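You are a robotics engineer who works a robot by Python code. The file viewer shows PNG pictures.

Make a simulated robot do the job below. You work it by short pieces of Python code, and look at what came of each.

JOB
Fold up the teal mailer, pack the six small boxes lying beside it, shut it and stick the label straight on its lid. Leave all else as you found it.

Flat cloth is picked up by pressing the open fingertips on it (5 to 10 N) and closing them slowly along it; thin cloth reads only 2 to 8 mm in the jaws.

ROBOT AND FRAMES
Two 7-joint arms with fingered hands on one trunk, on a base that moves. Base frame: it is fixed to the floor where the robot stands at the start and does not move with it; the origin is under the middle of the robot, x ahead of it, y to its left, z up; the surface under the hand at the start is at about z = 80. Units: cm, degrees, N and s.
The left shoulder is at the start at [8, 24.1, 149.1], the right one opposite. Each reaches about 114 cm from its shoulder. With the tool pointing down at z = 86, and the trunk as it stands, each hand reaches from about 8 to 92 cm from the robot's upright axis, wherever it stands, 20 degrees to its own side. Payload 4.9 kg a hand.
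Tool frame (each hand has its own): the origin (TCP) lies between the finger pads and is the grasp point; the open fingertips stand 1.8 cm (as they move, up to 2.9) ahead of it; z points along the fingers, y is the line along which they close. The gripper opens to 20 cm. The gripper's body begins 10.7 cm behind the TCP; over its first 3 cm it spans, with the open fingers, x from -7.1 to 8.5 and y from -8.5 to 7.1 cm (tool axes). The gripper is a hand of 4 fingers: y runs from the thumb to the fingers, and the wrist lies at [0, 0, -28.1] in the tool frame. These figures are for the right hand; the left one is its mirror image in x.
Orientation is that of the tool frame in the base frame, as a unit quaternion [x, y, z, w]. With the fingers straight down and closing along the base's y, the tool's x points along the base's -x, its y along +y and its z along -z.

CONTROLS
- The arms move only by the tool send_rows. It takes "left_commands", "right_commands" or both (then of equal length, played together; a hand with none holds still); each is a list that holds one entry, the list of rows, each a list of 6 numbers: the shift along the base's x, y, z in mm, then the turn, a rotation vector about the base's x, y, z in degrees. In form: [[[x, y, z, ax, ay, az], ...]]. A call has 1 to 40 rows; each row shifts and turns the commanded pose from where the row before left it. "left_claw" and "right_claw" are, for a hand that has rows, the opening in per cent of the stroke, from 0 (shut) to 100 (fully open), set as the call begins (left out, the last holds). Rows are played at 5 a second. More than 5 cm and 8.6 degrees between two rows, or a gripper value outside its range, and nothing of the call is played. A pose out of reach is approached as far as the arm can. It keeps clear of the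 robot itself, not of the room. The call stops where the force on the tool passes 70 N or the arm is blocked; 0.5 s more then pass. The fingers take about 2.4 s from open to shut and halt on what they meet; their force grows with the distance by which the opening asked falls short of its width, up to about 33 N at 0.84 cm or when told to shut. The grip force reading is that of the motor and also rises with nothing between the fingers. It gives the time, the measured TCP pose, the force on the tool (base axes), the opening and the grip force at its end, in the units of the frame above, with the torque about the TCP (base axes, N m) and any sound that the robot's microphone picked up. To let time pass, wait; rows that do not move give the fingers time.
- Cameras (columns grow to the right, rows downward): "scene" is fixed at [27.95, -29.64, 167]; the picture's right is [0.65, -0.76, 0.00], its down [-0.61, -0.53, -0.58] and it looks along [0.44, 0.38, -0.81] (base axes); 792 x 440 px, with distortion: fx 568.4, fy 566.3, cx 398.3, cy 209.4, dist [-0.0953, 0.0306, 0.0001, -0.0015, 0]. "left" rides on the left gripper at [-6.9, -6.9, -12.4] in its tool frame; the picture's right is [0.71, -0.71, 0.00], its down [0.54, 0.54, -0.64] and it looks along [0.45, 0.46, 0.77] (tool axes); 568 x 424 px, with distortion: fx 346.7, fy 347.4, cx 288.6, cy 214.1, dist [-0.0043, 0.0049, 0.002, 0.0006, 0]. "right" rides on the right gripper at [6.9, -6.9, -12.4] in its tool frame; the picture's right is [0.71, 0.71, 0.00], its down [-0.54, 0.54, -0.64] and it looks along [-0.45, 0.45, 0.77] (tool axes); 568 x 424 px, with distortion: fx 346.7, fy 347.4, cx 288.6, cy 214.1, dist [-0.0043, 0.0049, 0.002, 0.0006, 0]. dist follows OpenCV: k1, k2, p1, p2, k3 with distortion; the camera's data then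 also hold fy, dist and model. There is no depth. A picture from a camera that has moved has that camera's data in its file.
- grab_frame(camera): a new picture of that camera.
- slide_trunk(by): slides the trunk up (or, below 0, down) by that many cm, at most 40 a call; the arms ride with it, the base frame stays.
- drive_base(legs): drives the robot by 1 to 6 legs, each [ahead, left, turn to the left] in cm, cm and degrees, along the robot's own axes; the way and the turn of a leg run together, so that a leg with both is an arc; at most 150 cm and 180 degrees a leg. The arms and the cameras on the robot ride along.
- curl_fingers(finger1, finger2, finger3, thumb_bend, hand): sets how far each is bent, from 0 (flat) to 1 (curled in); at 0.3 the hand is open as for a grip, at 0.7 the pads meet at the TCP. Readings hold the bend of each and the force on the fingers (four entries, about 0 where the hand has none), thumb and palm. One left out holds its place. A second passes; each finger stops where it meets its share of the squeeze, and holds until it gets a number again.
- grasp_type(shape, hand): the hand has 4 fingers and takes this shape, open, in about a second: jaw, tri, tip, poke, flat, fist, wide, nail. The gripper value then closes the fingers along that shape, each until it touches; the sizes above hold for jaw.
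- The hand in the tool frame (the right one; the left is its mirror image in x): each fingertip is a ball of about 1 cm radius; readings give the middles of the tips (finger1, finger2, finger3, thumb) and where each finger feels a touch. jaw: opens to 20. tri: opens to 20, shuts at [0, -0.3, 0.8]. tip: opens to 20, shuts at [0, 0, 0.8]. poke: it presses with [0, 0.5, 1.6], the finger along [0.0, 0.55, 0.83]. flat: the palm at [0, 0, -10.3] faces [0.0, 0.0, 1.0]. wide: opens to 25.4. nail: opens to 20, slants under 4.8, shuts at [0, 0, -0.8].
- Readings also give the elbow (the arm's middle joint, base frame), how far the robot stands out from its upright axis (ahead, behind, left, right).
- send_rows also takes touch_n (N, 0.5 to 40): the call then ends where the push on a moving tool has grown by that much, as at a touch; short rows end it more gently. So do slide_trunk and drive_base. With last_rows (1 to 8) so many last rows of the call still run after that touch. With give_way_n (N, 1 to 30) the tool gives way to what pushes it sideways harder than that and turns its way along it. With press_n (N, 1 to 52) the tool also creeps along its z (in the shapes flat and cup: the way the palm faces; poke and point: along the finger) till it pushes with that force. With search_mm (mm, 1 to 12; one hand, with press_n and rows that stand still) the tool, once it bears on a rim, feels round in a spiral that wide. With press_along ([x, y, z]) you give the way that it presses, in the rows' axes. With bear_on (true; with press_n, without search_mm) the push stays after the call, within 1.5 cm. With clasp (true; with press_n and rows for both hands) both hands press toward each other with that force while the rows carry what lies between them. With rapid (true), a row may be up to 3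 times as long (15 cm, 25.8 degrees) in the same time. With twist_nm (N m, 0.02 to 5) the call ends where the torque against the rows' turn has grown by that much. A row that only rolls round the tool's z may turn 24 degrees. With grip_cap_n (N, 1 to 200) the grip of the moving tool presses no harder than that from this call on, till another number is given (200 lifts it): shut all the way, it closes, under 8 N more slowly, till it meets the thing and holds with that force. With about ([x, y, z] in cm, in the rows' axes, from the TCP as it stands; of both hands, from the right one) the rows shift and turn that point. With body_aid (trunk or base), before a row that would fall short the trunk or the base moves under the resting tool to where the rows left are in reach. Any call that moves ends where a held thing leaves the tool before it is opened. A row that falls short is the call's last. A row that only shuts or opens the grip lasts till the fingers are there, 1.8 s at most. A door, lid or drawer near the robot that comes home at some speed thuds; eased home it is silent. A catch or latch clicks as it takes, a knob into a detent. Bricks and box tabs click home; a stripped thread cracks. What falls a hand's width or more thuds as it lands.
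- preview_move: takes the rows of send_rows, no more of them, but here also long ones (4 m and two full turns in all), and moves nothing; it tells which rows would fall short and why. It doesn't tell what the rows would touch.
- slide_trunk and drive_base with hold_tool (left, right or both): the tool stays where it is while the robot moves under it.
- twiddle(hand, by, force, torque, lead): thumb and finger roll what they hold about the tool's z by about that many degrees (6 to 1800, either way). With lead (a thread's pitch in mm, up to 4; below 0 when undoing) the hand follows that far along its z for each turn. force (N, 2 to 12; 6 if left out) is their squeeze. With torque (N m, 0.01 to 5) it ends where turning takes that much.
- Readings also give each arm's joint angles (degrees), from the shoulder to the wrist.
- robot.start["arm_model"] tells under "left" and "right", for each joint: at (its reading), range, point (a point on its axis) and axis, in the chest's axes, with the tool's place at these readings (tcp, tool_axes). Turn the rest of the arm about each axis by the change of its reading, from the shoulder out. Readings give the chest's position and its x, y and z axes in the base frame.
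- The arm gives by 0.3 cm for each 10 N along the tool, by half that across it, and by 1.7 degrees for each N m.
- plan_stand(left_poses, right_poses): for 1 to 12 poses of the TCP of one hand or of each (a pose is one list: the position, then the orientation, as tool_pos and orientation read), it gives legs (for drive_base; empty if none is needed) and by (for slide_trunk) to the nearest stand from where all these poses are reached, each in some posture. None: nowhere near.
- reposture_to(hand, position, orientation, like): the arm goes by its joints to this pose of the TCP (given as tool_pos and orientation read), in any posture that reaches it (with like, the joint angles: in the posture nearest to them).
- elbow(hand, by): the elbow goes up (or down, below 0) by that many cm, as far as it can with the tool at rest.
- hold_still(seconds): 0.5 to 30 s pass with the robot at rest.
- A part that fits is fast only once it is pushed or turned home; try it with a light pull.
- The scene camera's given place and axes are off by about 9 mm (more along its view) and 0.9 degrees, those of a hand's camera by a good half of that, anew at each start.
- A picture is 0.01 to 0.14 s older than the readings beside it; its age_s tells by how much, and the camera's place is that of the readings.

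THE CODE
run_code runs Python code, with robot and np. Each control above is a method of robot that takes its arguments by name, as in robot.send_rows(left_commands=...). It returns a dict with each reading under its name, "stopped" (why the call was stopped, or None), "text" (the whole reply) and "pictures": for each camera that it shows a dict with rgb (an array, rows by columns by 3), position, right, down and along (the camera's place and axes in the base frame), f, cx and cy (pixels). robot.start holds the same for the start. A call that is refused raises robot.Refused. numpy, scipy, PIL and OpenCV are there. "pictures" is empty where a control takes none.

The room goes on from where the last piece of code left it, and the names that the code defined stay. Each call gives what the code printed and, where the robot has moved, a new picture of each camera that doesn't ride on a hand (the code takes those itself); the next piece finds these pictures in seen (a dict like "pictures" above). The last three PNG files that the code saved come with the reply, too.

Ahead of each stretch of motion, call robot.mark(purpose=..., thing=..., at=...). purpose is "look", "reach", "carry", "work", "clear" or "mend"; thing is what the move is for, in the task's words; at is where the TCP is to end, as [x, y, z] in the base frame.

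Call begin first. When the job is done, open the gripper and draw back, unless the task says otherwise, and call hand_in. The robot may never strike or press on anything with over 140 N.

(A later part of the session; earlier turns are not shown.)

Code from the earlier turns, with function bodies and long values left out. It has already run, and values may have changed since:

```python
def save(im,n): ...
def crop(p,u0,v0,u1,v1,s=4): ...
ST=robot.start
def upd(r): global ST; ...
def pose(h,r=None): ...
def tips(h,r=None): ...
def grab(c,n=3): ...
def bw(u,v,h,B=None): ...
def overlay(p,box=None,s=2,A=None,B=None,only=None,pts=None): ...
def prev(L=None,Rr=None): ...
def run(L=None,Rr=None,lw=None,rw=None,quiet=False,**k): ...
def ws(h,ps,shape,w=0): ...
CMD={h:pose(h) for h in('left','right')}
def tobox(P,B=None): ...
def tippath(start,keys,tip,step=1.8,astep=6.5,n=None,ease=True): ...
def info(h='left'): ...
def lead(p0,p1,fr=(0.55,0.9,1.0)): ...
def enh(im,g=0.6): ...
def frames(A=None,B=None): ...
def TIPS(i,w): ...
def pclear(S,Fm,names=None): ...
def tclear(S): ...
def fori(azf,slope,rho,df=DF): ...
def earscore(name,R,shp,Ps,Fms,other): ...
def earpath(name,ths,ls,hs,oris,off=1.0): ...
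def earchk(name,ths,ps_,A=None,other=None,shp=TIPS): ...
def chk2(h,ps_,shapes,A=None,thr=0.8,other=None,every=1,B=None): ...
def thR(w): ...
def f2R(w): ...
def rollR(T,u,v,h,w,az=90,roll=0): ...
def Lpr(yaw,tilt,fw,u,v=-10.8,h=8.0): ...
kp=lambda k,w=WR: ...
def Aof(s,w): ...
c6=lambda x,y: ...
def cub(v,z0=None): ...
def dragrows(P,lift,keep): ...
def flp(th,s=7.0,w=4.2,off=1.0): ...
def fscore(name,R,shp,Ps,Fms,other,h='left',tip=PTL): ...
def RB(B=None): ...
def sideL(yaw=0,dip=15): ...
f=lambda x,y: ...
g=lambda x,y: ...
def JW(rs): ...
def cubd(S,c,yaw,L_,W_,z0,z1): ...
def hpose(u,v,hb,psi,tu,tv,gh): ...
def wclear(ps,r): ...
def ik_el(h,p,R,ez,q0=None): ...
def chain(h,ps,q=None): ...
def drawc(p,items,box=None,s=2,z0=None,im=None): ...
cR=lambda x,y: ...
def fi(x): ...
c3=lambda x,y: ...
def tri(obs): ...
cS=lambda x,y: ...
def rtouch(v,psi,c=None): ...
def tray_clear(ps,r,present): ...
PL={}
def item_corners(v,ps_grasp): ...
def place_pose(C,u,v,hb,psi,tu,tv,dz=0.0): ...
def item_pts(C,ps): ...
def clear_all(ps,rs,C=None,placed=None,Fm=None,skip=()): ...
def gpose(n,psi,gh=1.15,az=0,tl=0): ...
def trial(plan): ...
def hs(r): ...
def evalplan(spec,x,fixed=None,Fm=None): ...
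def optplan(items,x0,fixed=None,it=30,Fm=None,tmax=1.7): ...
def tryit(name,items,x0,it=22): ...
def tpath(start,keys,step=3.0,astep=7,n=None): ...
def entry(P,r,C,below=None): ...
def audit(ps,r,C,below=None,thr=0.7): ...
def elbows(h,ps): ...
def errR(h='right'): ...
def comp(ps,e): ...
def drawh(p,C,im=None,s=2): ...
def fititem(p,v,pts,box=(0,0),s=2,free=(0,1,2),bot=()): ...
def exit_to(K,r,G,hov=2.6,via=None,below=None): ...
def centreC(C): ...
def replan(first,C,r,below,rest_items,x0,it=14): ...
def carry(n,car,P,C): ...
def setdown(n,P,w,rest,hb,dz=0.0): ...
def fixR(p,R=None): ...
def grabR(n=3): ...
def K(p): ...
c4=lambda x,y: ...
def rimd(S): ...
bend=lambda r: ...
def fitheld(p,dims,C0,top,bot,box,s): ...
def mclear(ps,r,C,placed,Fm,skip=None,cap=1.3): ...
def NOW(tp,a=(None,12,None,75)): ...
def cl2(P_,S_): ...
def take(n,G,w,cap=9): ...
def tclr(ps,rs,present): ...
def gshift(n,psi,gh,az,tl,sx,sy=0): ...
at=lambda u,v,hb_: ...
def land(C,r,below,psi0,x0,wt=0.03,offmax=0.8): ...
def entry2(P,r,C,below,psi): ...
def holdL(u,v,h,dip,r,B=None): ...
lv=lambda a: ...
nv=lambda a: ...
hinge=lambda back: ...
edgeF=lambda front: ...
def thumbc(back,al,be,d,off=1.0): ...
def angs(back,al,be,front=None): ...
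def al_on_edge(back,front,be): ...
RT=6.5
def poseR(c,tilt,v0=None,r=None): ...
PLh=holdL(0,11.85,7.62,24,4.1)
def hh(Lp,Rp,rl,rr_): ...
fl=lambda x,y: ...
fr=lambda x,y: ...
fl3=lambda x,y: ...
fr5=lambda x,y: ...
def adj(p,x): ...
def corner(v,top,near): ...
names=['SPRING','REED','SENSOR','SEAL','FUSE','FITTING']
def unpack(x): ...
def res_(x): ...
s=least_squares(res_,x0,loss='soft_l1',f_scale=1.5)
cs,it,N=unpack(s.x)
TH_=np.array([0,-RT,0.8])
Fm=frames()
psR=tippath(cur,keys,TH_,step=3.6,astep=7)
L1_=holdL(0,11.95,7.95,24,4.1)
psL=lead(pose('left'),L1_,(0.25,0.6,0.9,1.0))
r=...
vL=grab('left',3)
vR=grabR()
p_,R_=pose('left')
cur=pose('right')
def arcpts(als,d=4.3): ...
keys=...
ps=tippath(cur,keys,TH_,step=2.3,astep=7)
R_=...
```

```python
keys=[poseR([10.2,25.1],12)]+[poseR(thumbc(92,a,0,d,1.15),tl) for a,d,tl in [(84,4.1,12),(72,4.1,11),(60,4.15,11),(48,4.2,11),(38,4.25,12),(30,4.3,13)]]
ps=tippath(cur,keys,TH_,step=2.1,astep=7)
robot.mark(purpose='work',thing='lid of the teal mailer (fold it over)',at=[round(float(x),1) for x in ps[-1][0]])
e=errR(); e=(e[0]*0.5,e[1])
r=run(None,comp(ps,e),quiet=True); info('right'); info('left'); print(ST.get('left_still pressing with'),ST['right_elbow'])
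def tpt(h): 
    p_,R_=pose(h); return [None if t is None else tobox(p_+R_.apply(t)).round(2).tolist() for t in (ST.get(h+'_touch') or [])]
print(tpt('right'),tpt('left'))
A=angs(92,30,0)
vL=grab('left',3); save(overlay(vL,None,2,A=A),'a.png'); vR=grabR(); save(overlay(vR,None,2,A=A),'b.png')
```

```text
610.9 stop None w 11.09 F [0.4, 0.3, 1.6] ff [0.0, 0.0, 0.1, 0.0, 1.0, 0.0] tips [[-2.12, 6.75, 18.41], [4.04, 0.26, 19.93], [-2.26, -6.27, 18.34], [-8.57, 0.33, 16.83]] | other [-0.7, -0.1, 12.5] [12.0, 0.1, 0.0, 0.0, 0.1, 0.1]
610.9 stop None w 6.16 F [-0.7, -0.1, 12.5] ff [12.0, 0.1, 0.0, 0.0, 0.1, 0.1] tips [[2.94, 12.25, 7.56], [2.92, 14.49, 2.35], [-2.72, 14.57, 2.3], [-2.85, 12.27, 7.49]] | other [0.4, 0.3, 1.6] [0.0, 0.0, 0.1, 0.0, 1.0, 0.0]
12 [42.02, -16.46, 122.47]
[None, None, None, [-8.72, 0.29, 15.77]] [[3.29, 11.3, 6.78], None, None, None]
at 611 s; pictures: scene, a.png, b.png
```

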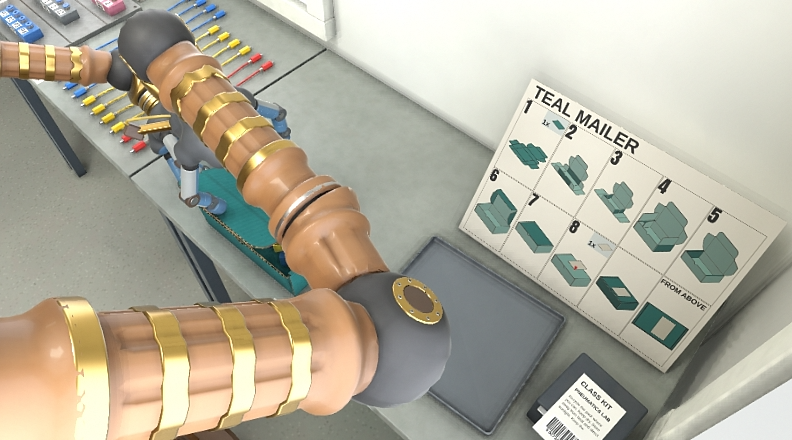

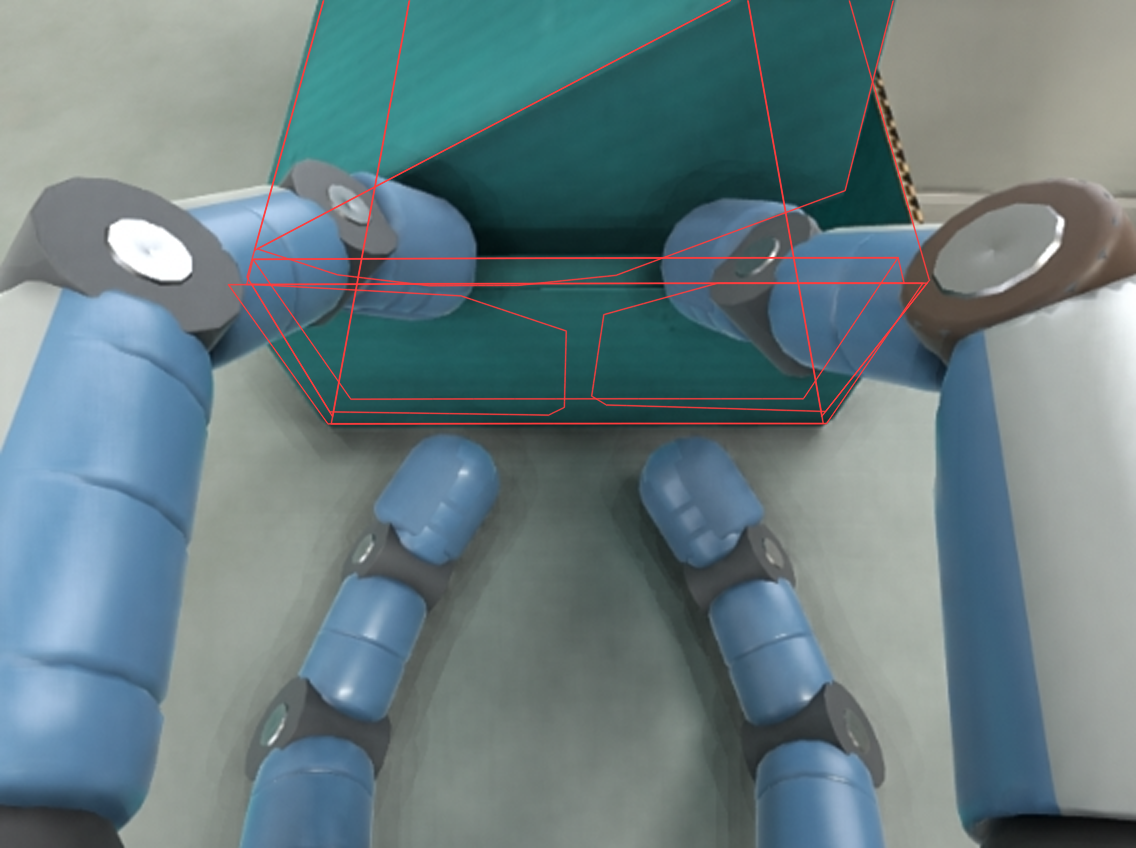

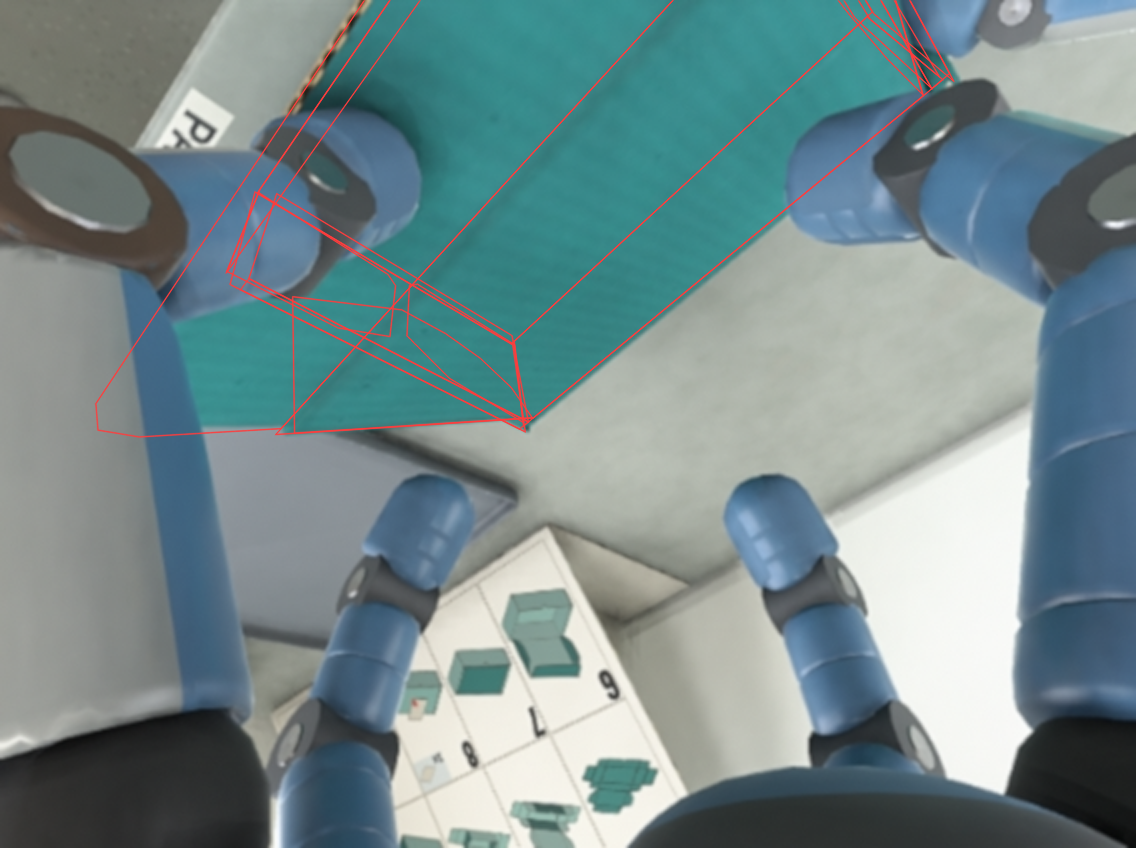

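```python
sc=grab('scene'); save(enh(crop(sc,170,150,350,310,6),0.7),'a.png'); save(overlay(sc,(170,150,350,310),6,A=A,only=['lid','tuck','dustR','front','sR','r1R']),'b.png')
print(ST['left_fingertips'])
```

```text
[[-4.06, 0.04, 0.82], [0.02, 3.98, 0.82], [4.01, -0.01, 0.75], [0.03, -4.06, 0.81]]
at 611 s; pictures: a.png, b.png
```

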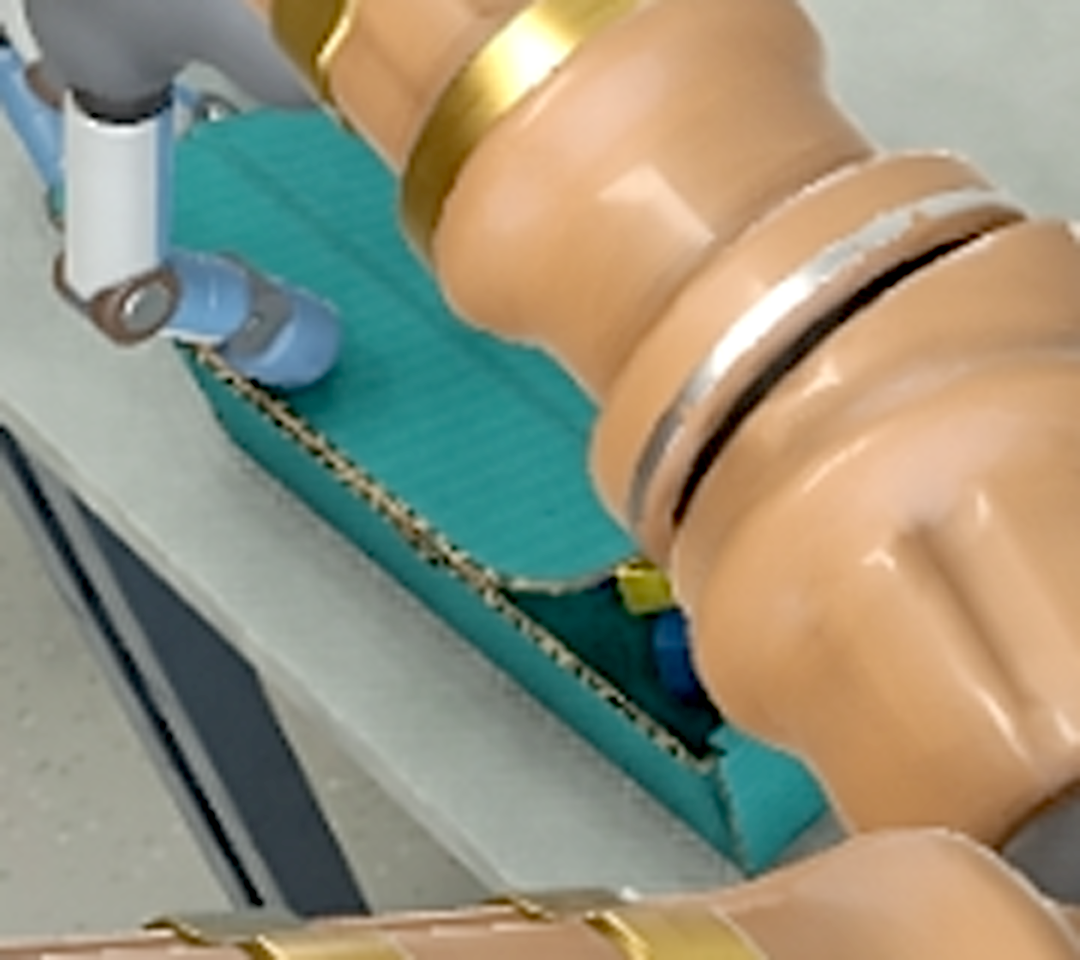

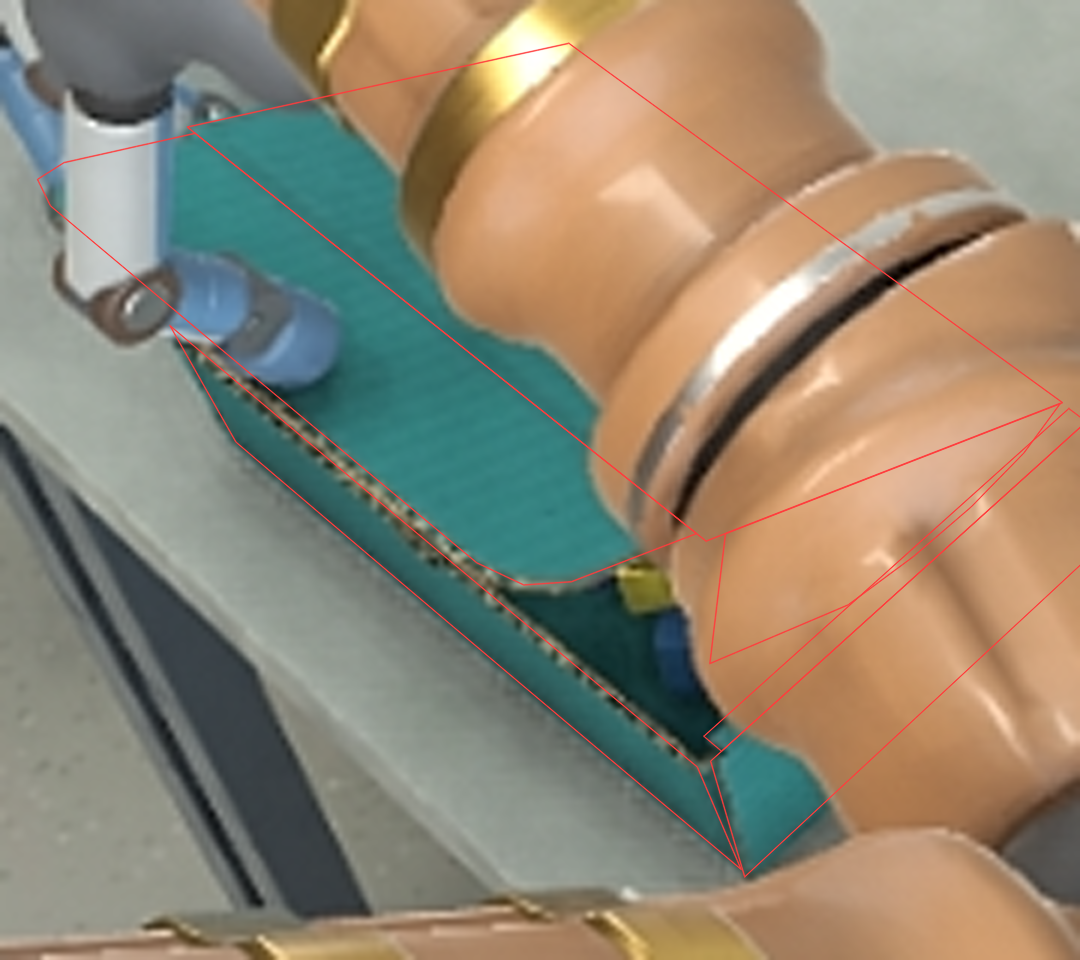

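```python
p_,R_=pose('left'); ab=(bw(0,11.3,6.8)-p_).round(2).tolist()
robot.mark(purpose='work',thing='teal mailer (hold it down by its left rim)',at=[round(float(x),1) for x in p_])
r=upd(robot.send_rows(left_commands=[[[0,0,0,0,-1.0,0],[0,0,0,0,-1.0,0],[0]*6]],press_n=18,press_along=[0,0,-1],bear_on=True,about=ab)); info('left'); CMD['left']=pose('left'); print(tpt('left'))
cur=pose('right')
keys=[poseR(thumbc(91,a,0,d,1.15),tl) for a,d,tl in [(20,4.3,14),(10,4.25,15),(4,4.2,16)]]
ps=tippath(cur,keys,TH_,step=1.6,astep=7)
robot.mark(purpose='work',thing='lid of the teal mailer (fold it over)',at=[round(float(x),1) for x in ps[-1][0]])
r=run(None,comp(ps,errR()),quiet=True); info('right'); info('left'); print(ST.get('left_still pressing with'),ST['right_elbow']); print(tpt('right'),tpt('left'))
A=angs(91,4,0)
vL=grab('left',3); save(overlay(vL,None,2,A=A),'a.png'); vR=grabR(); save(overlay(vR,None,2,A=A),'b.png')
```

```text
612.0 stop None w 6.15 F [-0.3, 0.2, 16.8] ff [10.1, 0.1, 0.0, 0.1, 6.0, 0.1] tips [[2.96, 12.18, 7.56], [3.07, 14.39, 2.34], [-2.57, 14.46, 2.14], [-2.94, 12.06, 7.38]] | other [0.6, -0.2, 1.1] [0.0, 0.0, 0.0, 0.0, 1.0, 0.1]
[[3.2, 11.27, 6.71], None, None, [-3.39, 11.27, 6.7]]
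613.9 stop None w 10.99 F [-0.2, -0.1, 1.0] ff [0.0, 0.0, 0.0, 0.0, 0.8, 0.0] tips [[-4.98, 6.61, 10.92], [1.14, 0.16, 12.77], [-5.02, -6.41, 10.83], [-11.25, 0.14, 9.06]] | other [-0.6, 0.9, 18.3] [12.3, 0.0, 0.0, 0.0, 6.8, 0.1]
613.9 stop None w 6.06 F [-0.6, 0.9, 18.3] ff [12.3, 0.0, 0.0, 0.0, 6.8, 0.1] tips [[2.93, 12.18, 7.58], [3.04, 14.37, 2.36], [-2.6, 14.44, 2.16], [-2.83, 12.06, 7.35]] | other [-0.2, -0.1, 1.0] [0.0, 0.0, 0.0, 0.0, 0.8, 0.0]
18 [38.87, -16.94, 119.36]
[None, None, None, [-11.33, 0.24, 7.87]] [[3.2, 11.31, 6.7], None, None, [-3.38, 11.26, 6.73]]
at 614 s; pictures: scene, a.png, b.png
```

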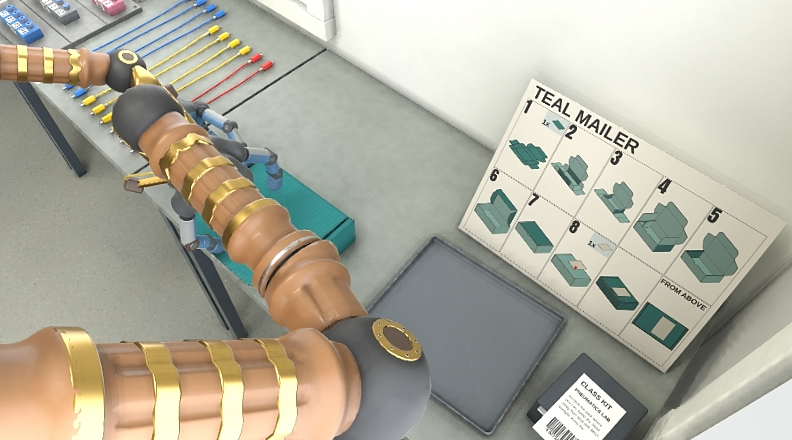

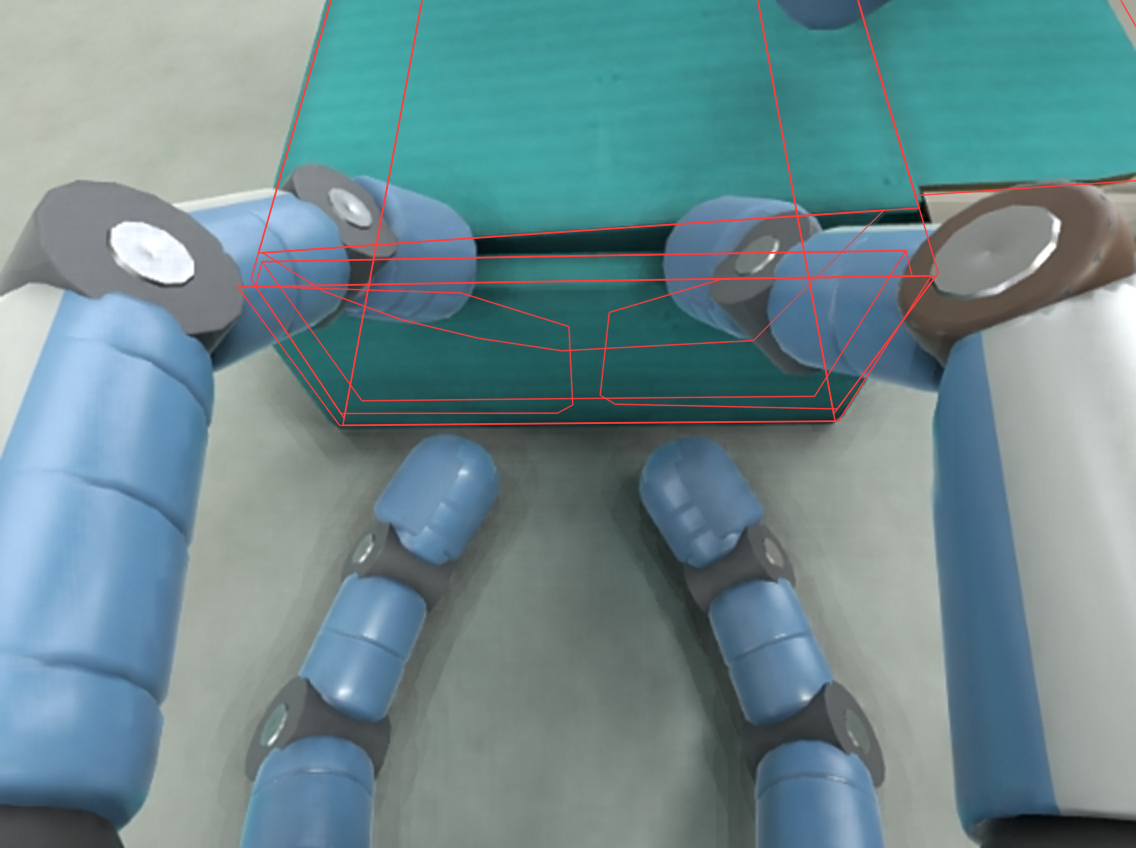

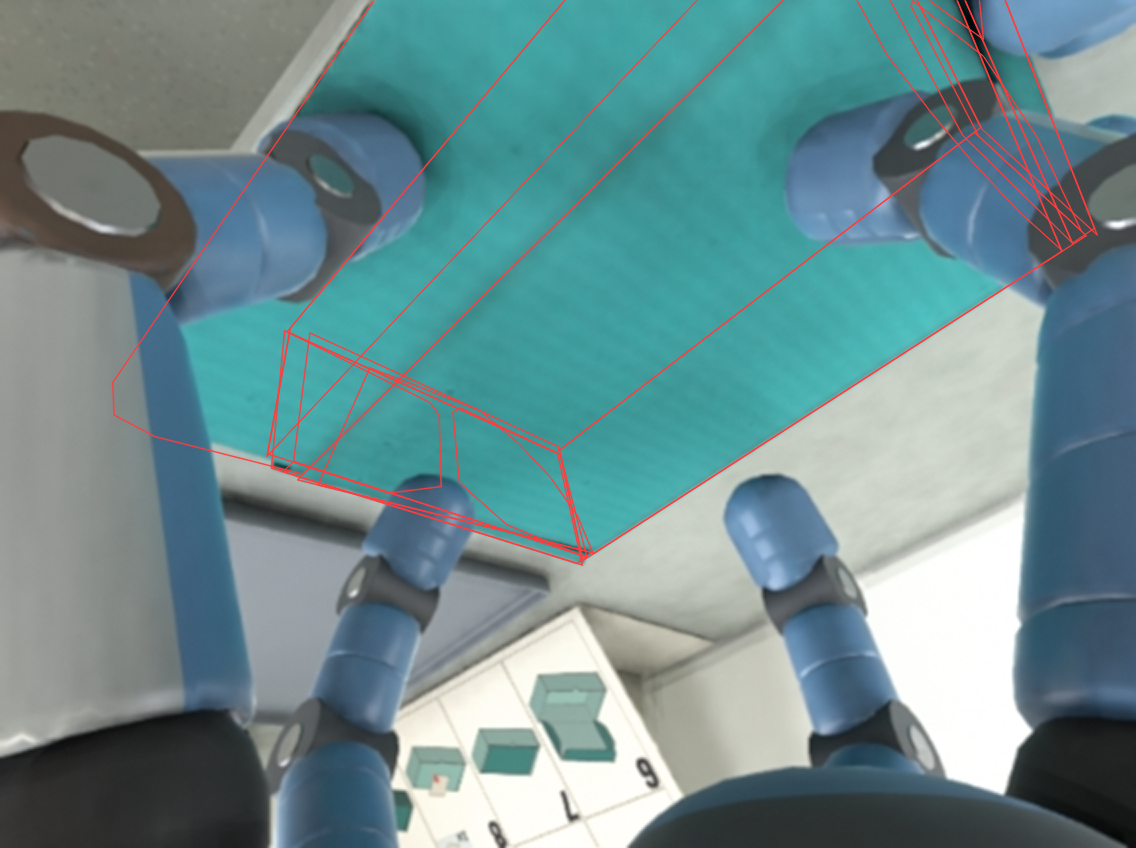

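```python
cur=pose('right'); keys=[]
tab=[(0,91,86.5,4.15,19),(15,90,86.5,4.15,23),(30,88,87.5,4.1,29),(45,85,89,4.05,35),(60,83,90,4.0,41)]
for be,bk,fr_,d,tl in tab:
    al=al_on_edge(bk,fr_,be); c=thumbc(bk,al,be,d,1.25); q=poseR(c,tl); keys.append(q)
    S,lab=ws('right',q,JW([RT]*4)); D=pclear(S,frames(angs(bk,al,be,fr_)),['lid','tuck','front']); nt=np.array([not l.startswith('f4') for l in lab])
    print(be,round(al,1),c.round(2),'s',round((edgeF(fr_)-hinge(bk)-14.4*lv(al))@lv(al-be),2),{k:(round(x[nt].min(),2),round(x[~nt].min(),2)) for k,x in D.items()},hh(pose('left'),q,4.1,RT),'low',(S[:,2]-S[:,3]).min().round(1))
ps=tippath(cur,keys,TH_,step=0.7,astep=3.5); print(len(ps)); elbows('right',ps); prev(None,ps);
```

```text
0 -0.1 [-11.27   7.86] s 0.68 {'front': (np.float64(3.22), np.float64(2.57)), 'lid': (np.float64(2.18), np.float64(3.16)), 'tuck': (np.float64(2.73), np.float64(0.08))} (np.float64(4.3), 'f4.2', 'f1.2') low 86.9
15 0.8 [-11.33   7.05] s 0.86 {'front': (np.float64(2.78), np.float64(2.41)), 'lid': (np.float64(1.59), np.float64(3.16)), 'tuck': (np.float64(2.03), np.float64(0.08))} (np.float64(4.2), 'f4.2', 'f1.2') low 86.0
30 2.2 [-10.97   6.38] s 1.14 {'front': (np.float64(2.7), np.float64(2.12)), 'lid': (np.float64(1.23), np.float64(3.12)), 'tuck': (np.float64(1.6), np.float64(0.08))} (np.float64(4.2), 'f4.2', 'f1.2') low 85.4
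45 4.4 [-10.28   6.05] s 1.66 {'front': (np.float64(2.99), np.float64(1.6)), 'lid': (np.float64(0.98), np.float64(3.07)), 'tuck': (np.float64(1.33), np.float64(0.08))} (np.float64(4.1), 'f4.2', 'f1.2') low 85.1
60 7.9 [-9.51  6.19] s 2.46 {'front': (np.float64(3.68), np.float64(0.94)), 'lid': (np.float64(0.89), np.float64(3.02)), 'tuck': (np.float64(1.21), np.float64(0.08))} (np.float64(4.3), 'f4.2', 'f1.2') low 85.2
10
  elbow min y -17.2 q6 -91 ik 0.0
every row is in reach
right fingertips at the last pose, as now bent (base frame): [[53.5, 30.7, 90.3], [58.5, 24.4, 94.6], [53.7, 17.8, 90.3], [48.7, 24.2, 86.0]]
at 614 s; pictures: scene
```

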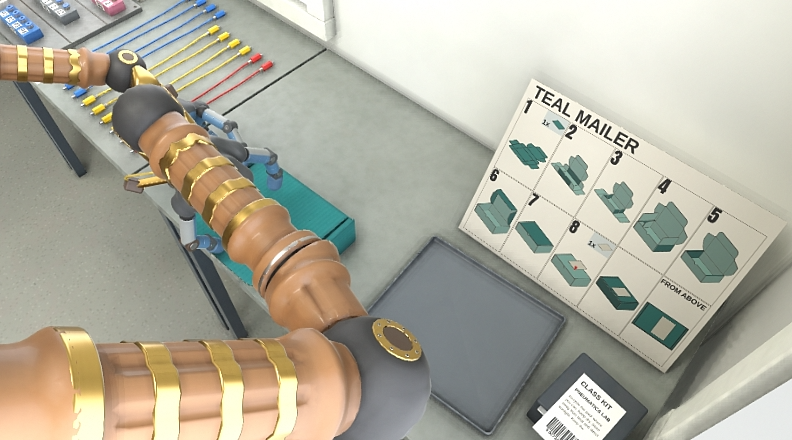

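```python
ps=tippath(cur,keys[:3],TH_,step=0.6,astep=3.0)
robot.mark(purpose='work',thing='tuck flap of the teal mailer (fold it down)',at=[round(float(x),1) for x in keys[-1][0]])
r=run(None,comp(ps,errR()),quiet=True,touch_n=16); info('right'); info('left'); print(ST.get('left_still pressing with')); print(tpt('right'),tpt('left'))
A=angs(88,2.2,30,87.5)
def look2(A):
    global vL,vR,sc
    vL=grab('left',3); vR=grabR(); sc=grab('scene'); on=['lid','tuck','front','back','sL','sR','r1L','r1R']
    save(overlay(vL,None,2,A=A,only=on),'a.png'); save(overlay(vR,None,2,A=A,only=on),'b.png'); save(overlay(sc,(160,150,370,320),5,A=A,only=on),'c.png')
look2(A)
```

```text
615.8 stop None w 10.97 F [-3.6, -1.6, 9.5] ff [0.0, 0.0, 0.0, 0.1, 8.6, 0.0] tips [[-5.53, 6.95, 9.82], [0.11, 0.52, 12.86], [-5.5, -6.07, 9.7], [-11.12, 0.39, 6.77]] | other [-0.1, 0.8, 19.3] [11.7, 0.0, 0.0, 0.0, 7.0, 0.1]
615.8 stop None w 6.17 F [-0.1, 0.8, 19.3] ff [11.7, 0.0, 0.0, 0.0, 7.0, 0.1] tips [[2.92, 12.18, 7.59], [3.03, 14.38, 2.37], [-2.61, 14.42, 2.15], [-2.86, 12.09, 7.38]] | other [-3.6, -1.6, 9.5] [0.0, 0.0, 0.0, 0.1, 8.6, 0.0]
18
[None, None, None, [-11.16, 0.47, 5.62]] [[3.2, 11.23, 6.66], None, None, [-3.36, 11.22, 6.74]]
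at 616 s; pictures: scene, a.png, b.png, c.png
```

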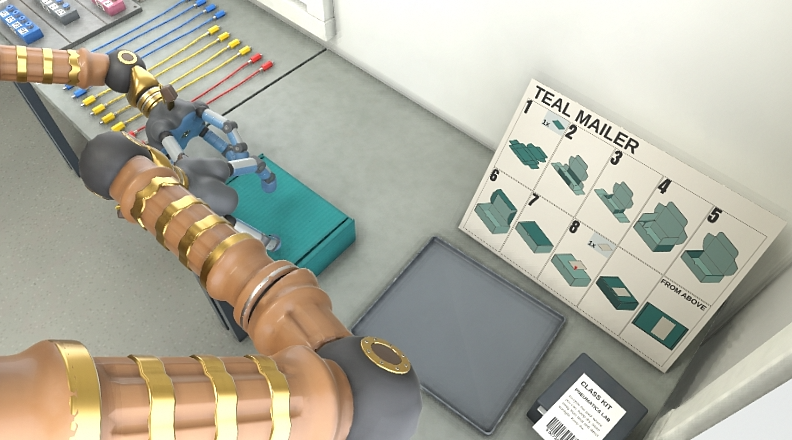

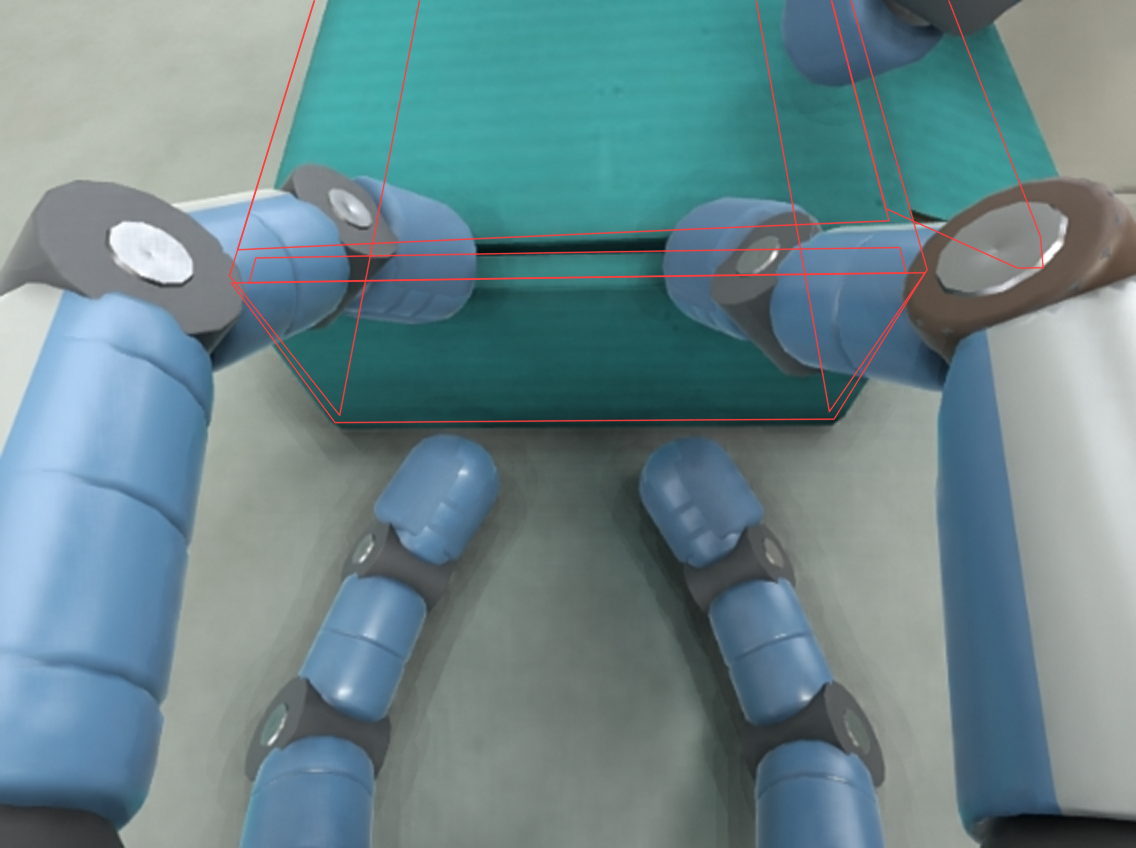

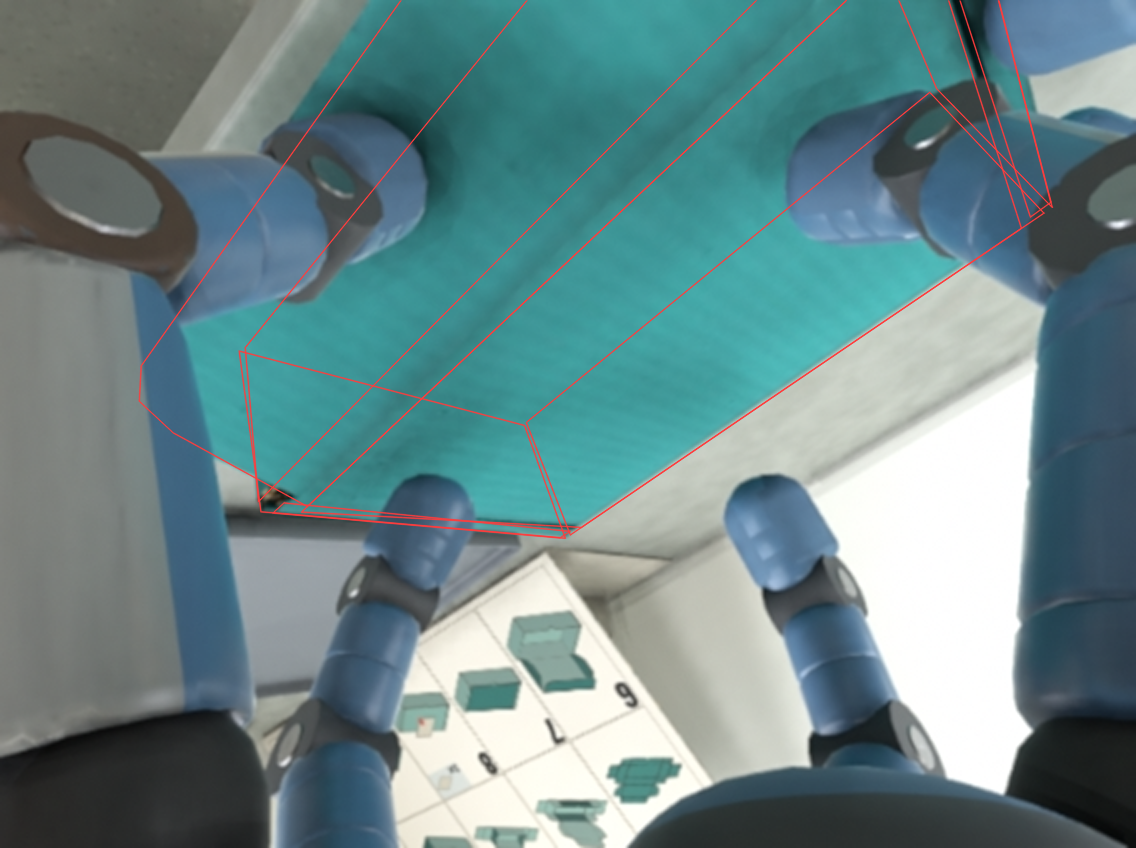

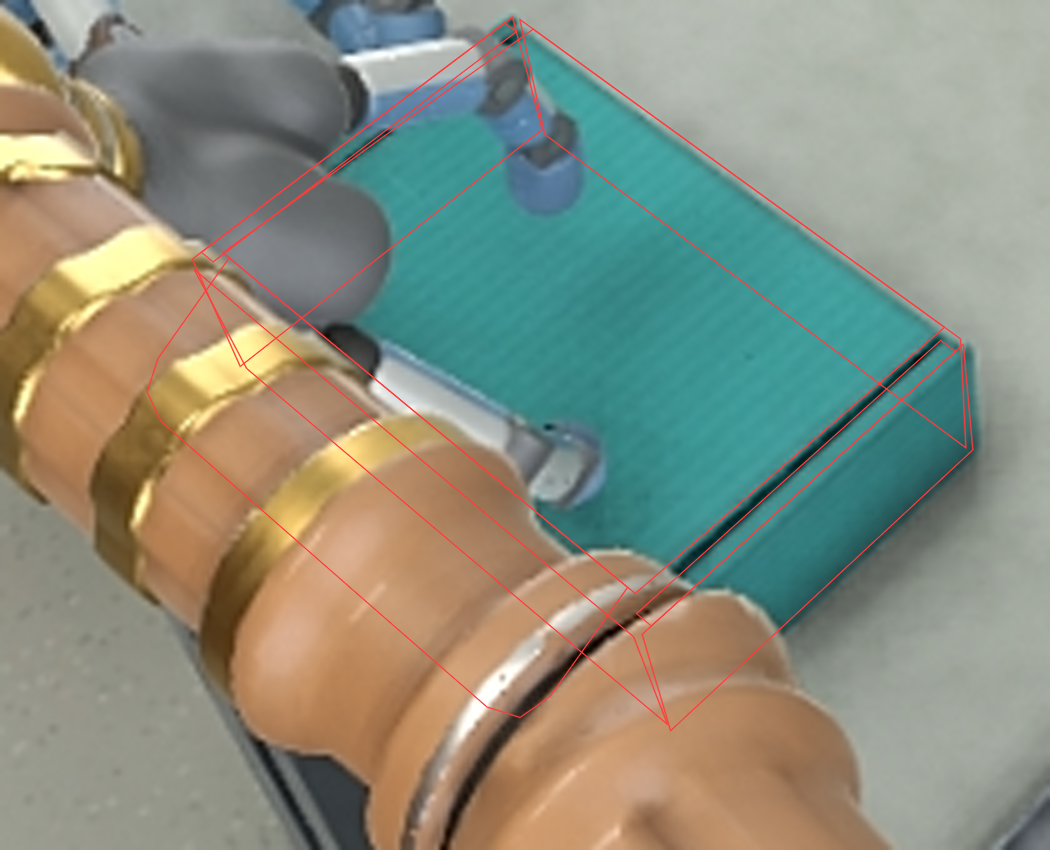

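```python
cur=pose('right'); keys=[]
tab=[(35,89,87.5,4.05,32),(48,87,89,3.95,36),(60,84.5,90,3.85,41)]
for be,bk,fr_,d,tl in tab:
    al=al_on_edge(bk,fr_,be); c=thumbc(bk,al,be,d,1.2); keys.append(poseR(c,tl)); print(be,round(al,1),c.round(2))
ps=tippath(cur,keys,TH_,step=0.45,astep=2.6); e=errR(); print(e[0],np.degrees(e[1].as_rotvec())); e=(e[0]*0.8,e[1])
r=run(None,comp(ps,e),quiet=True,touch_n=12); info('right'); info('left'); print(ST.get('left_still pressing with')); print(tpt('right'),tpt('left'))
look2(angs(84.5,al,60,90))
```

```text
35 2.4 [-10.93   6.07]
48 4.0 [-10.3    5.78]
60 7.0 [-9.54  6.03]
[-0.31 -0.09  0.14] [-0.26  0.76 -0.07]
617.8 stop None w 11.21 F [-6.6, 0.2, 1.1] ff [0.0, 0.1, 0.1, 0.1, 6.7, 0.0] tips [[-4.9, 6.82, 10.0], [-0.08, 0.37, 14.19], [-4.84, -6.2, 9.84], [-9.93, 0.35, 5.48]] | other [-0.5, 0.3, 19.5] [12.2, 0.0, 0.1, 0.0, 6.1, 0.0]
617.8 stop None w 6.18 F [-0.5, 0.3, 19.5] ff [12.2, 0.0, 0.1, 0.0, 6.1, 0.0] tips [[3.0, 12.25, 7.65], [3.06, 14.37, 2.37], [-2.58, 14.4, 2.17], [-2.83, 12.08, 7.4]] | other [-6.6, 0.2, 1.1] [0.0, 0.1, 0.1, 0.1, 6.7, 0.0]
18
[None, None, None, [-9.72, 0.45, 4.41]] [[3.25, 11.42, 6.7], None, None, [-3.43, 11.23, 6.68]]
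at 618 s; pictures: scene, a.png, b.png, c.png
```

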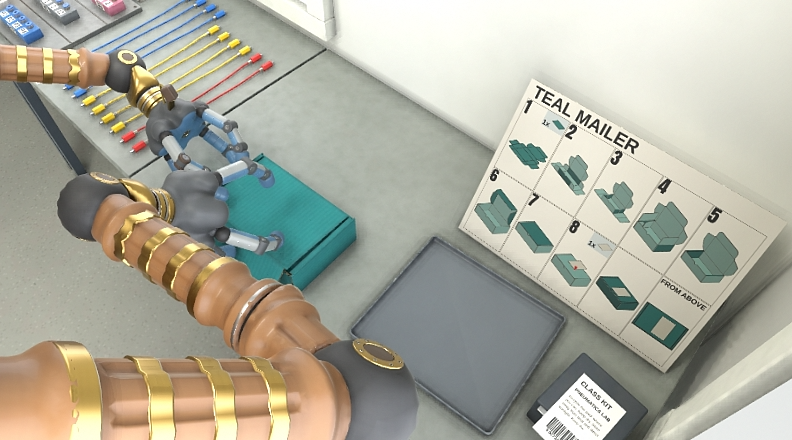

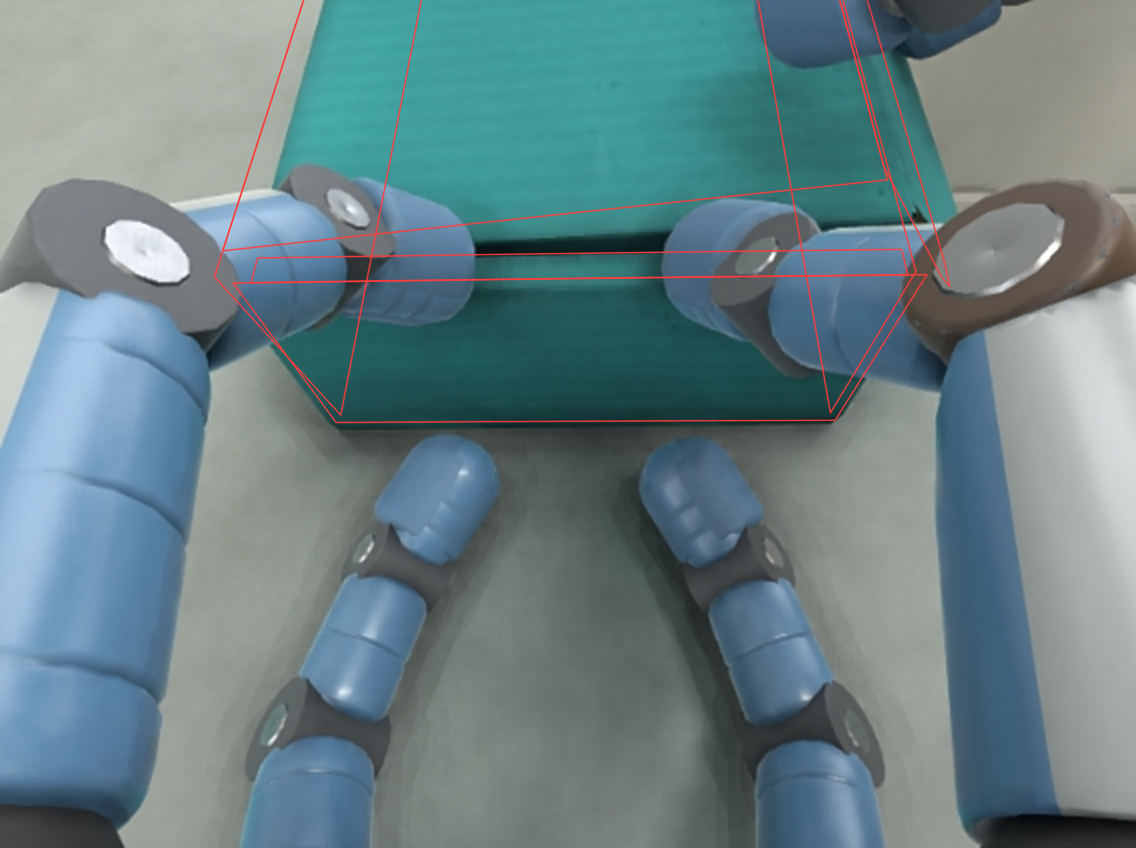

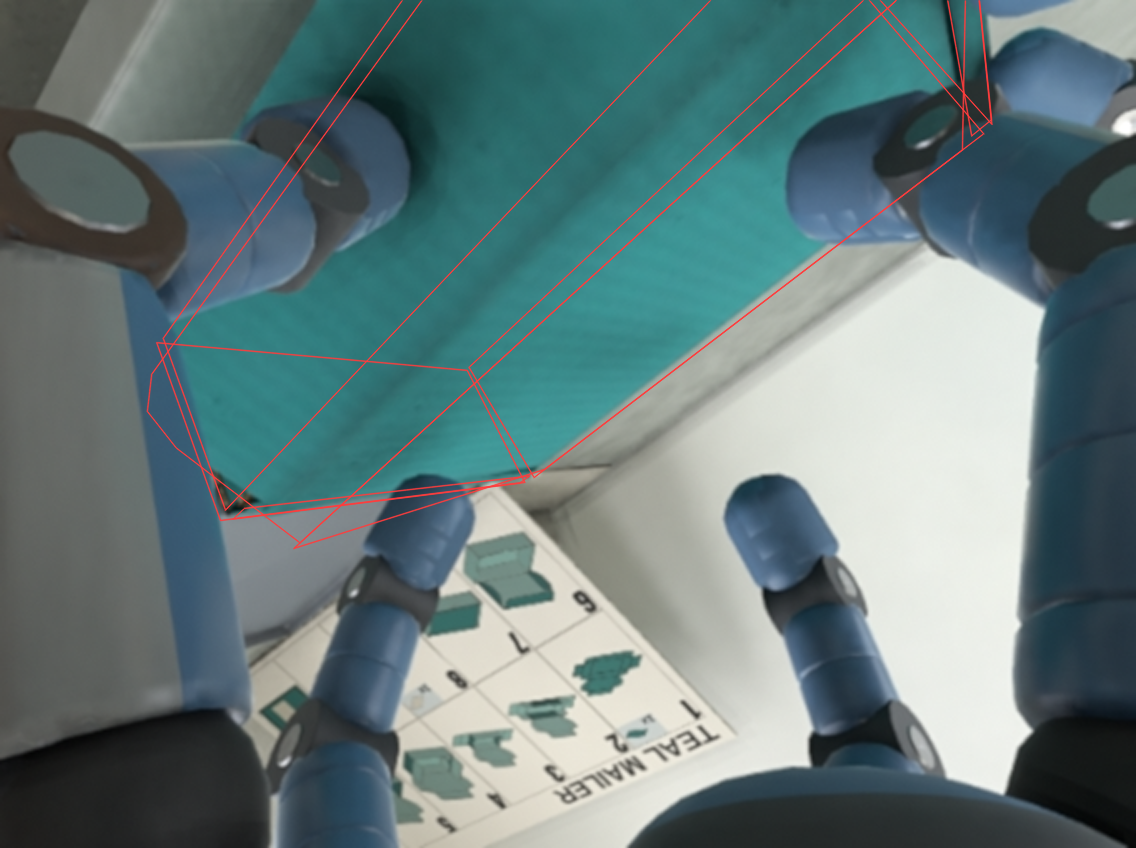

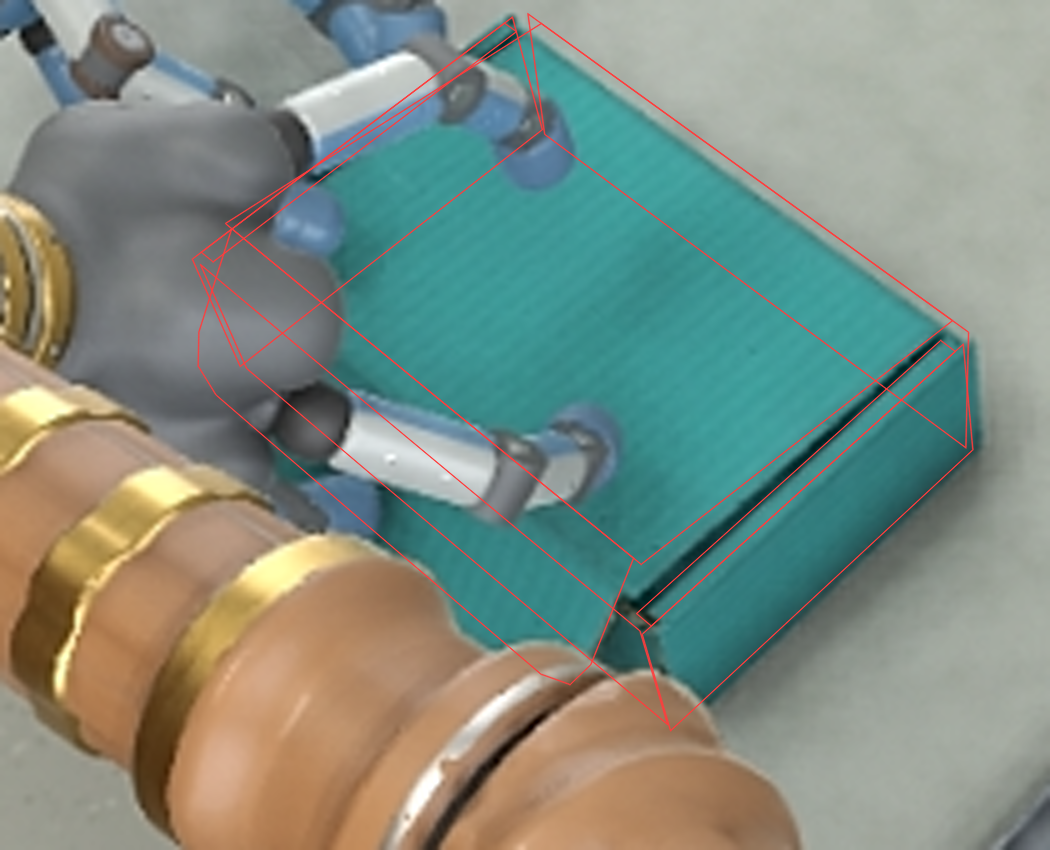

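```python
save(enh(crop(sc,225,215,365,305,8),0.7),'a.png'); save(enh(crop(vR,60,180,300,290,5),0.7),'b.png'); save(enh(crop(vL,380,0,520,130,6),0.7),'c.png')
print(ST['right_fingertips'],ST['right_touch'])
```

```text
[[6.48, 0.05, 0.76], [0.03, 6.44, 0.7], [-6.54, -0.01, 0.84], [0.02, -6.71, 0.85]] [None, None, None, [0.11, -7.25, 1.8]]
at 618 s; pictures: a.png, b.png, c.png
```

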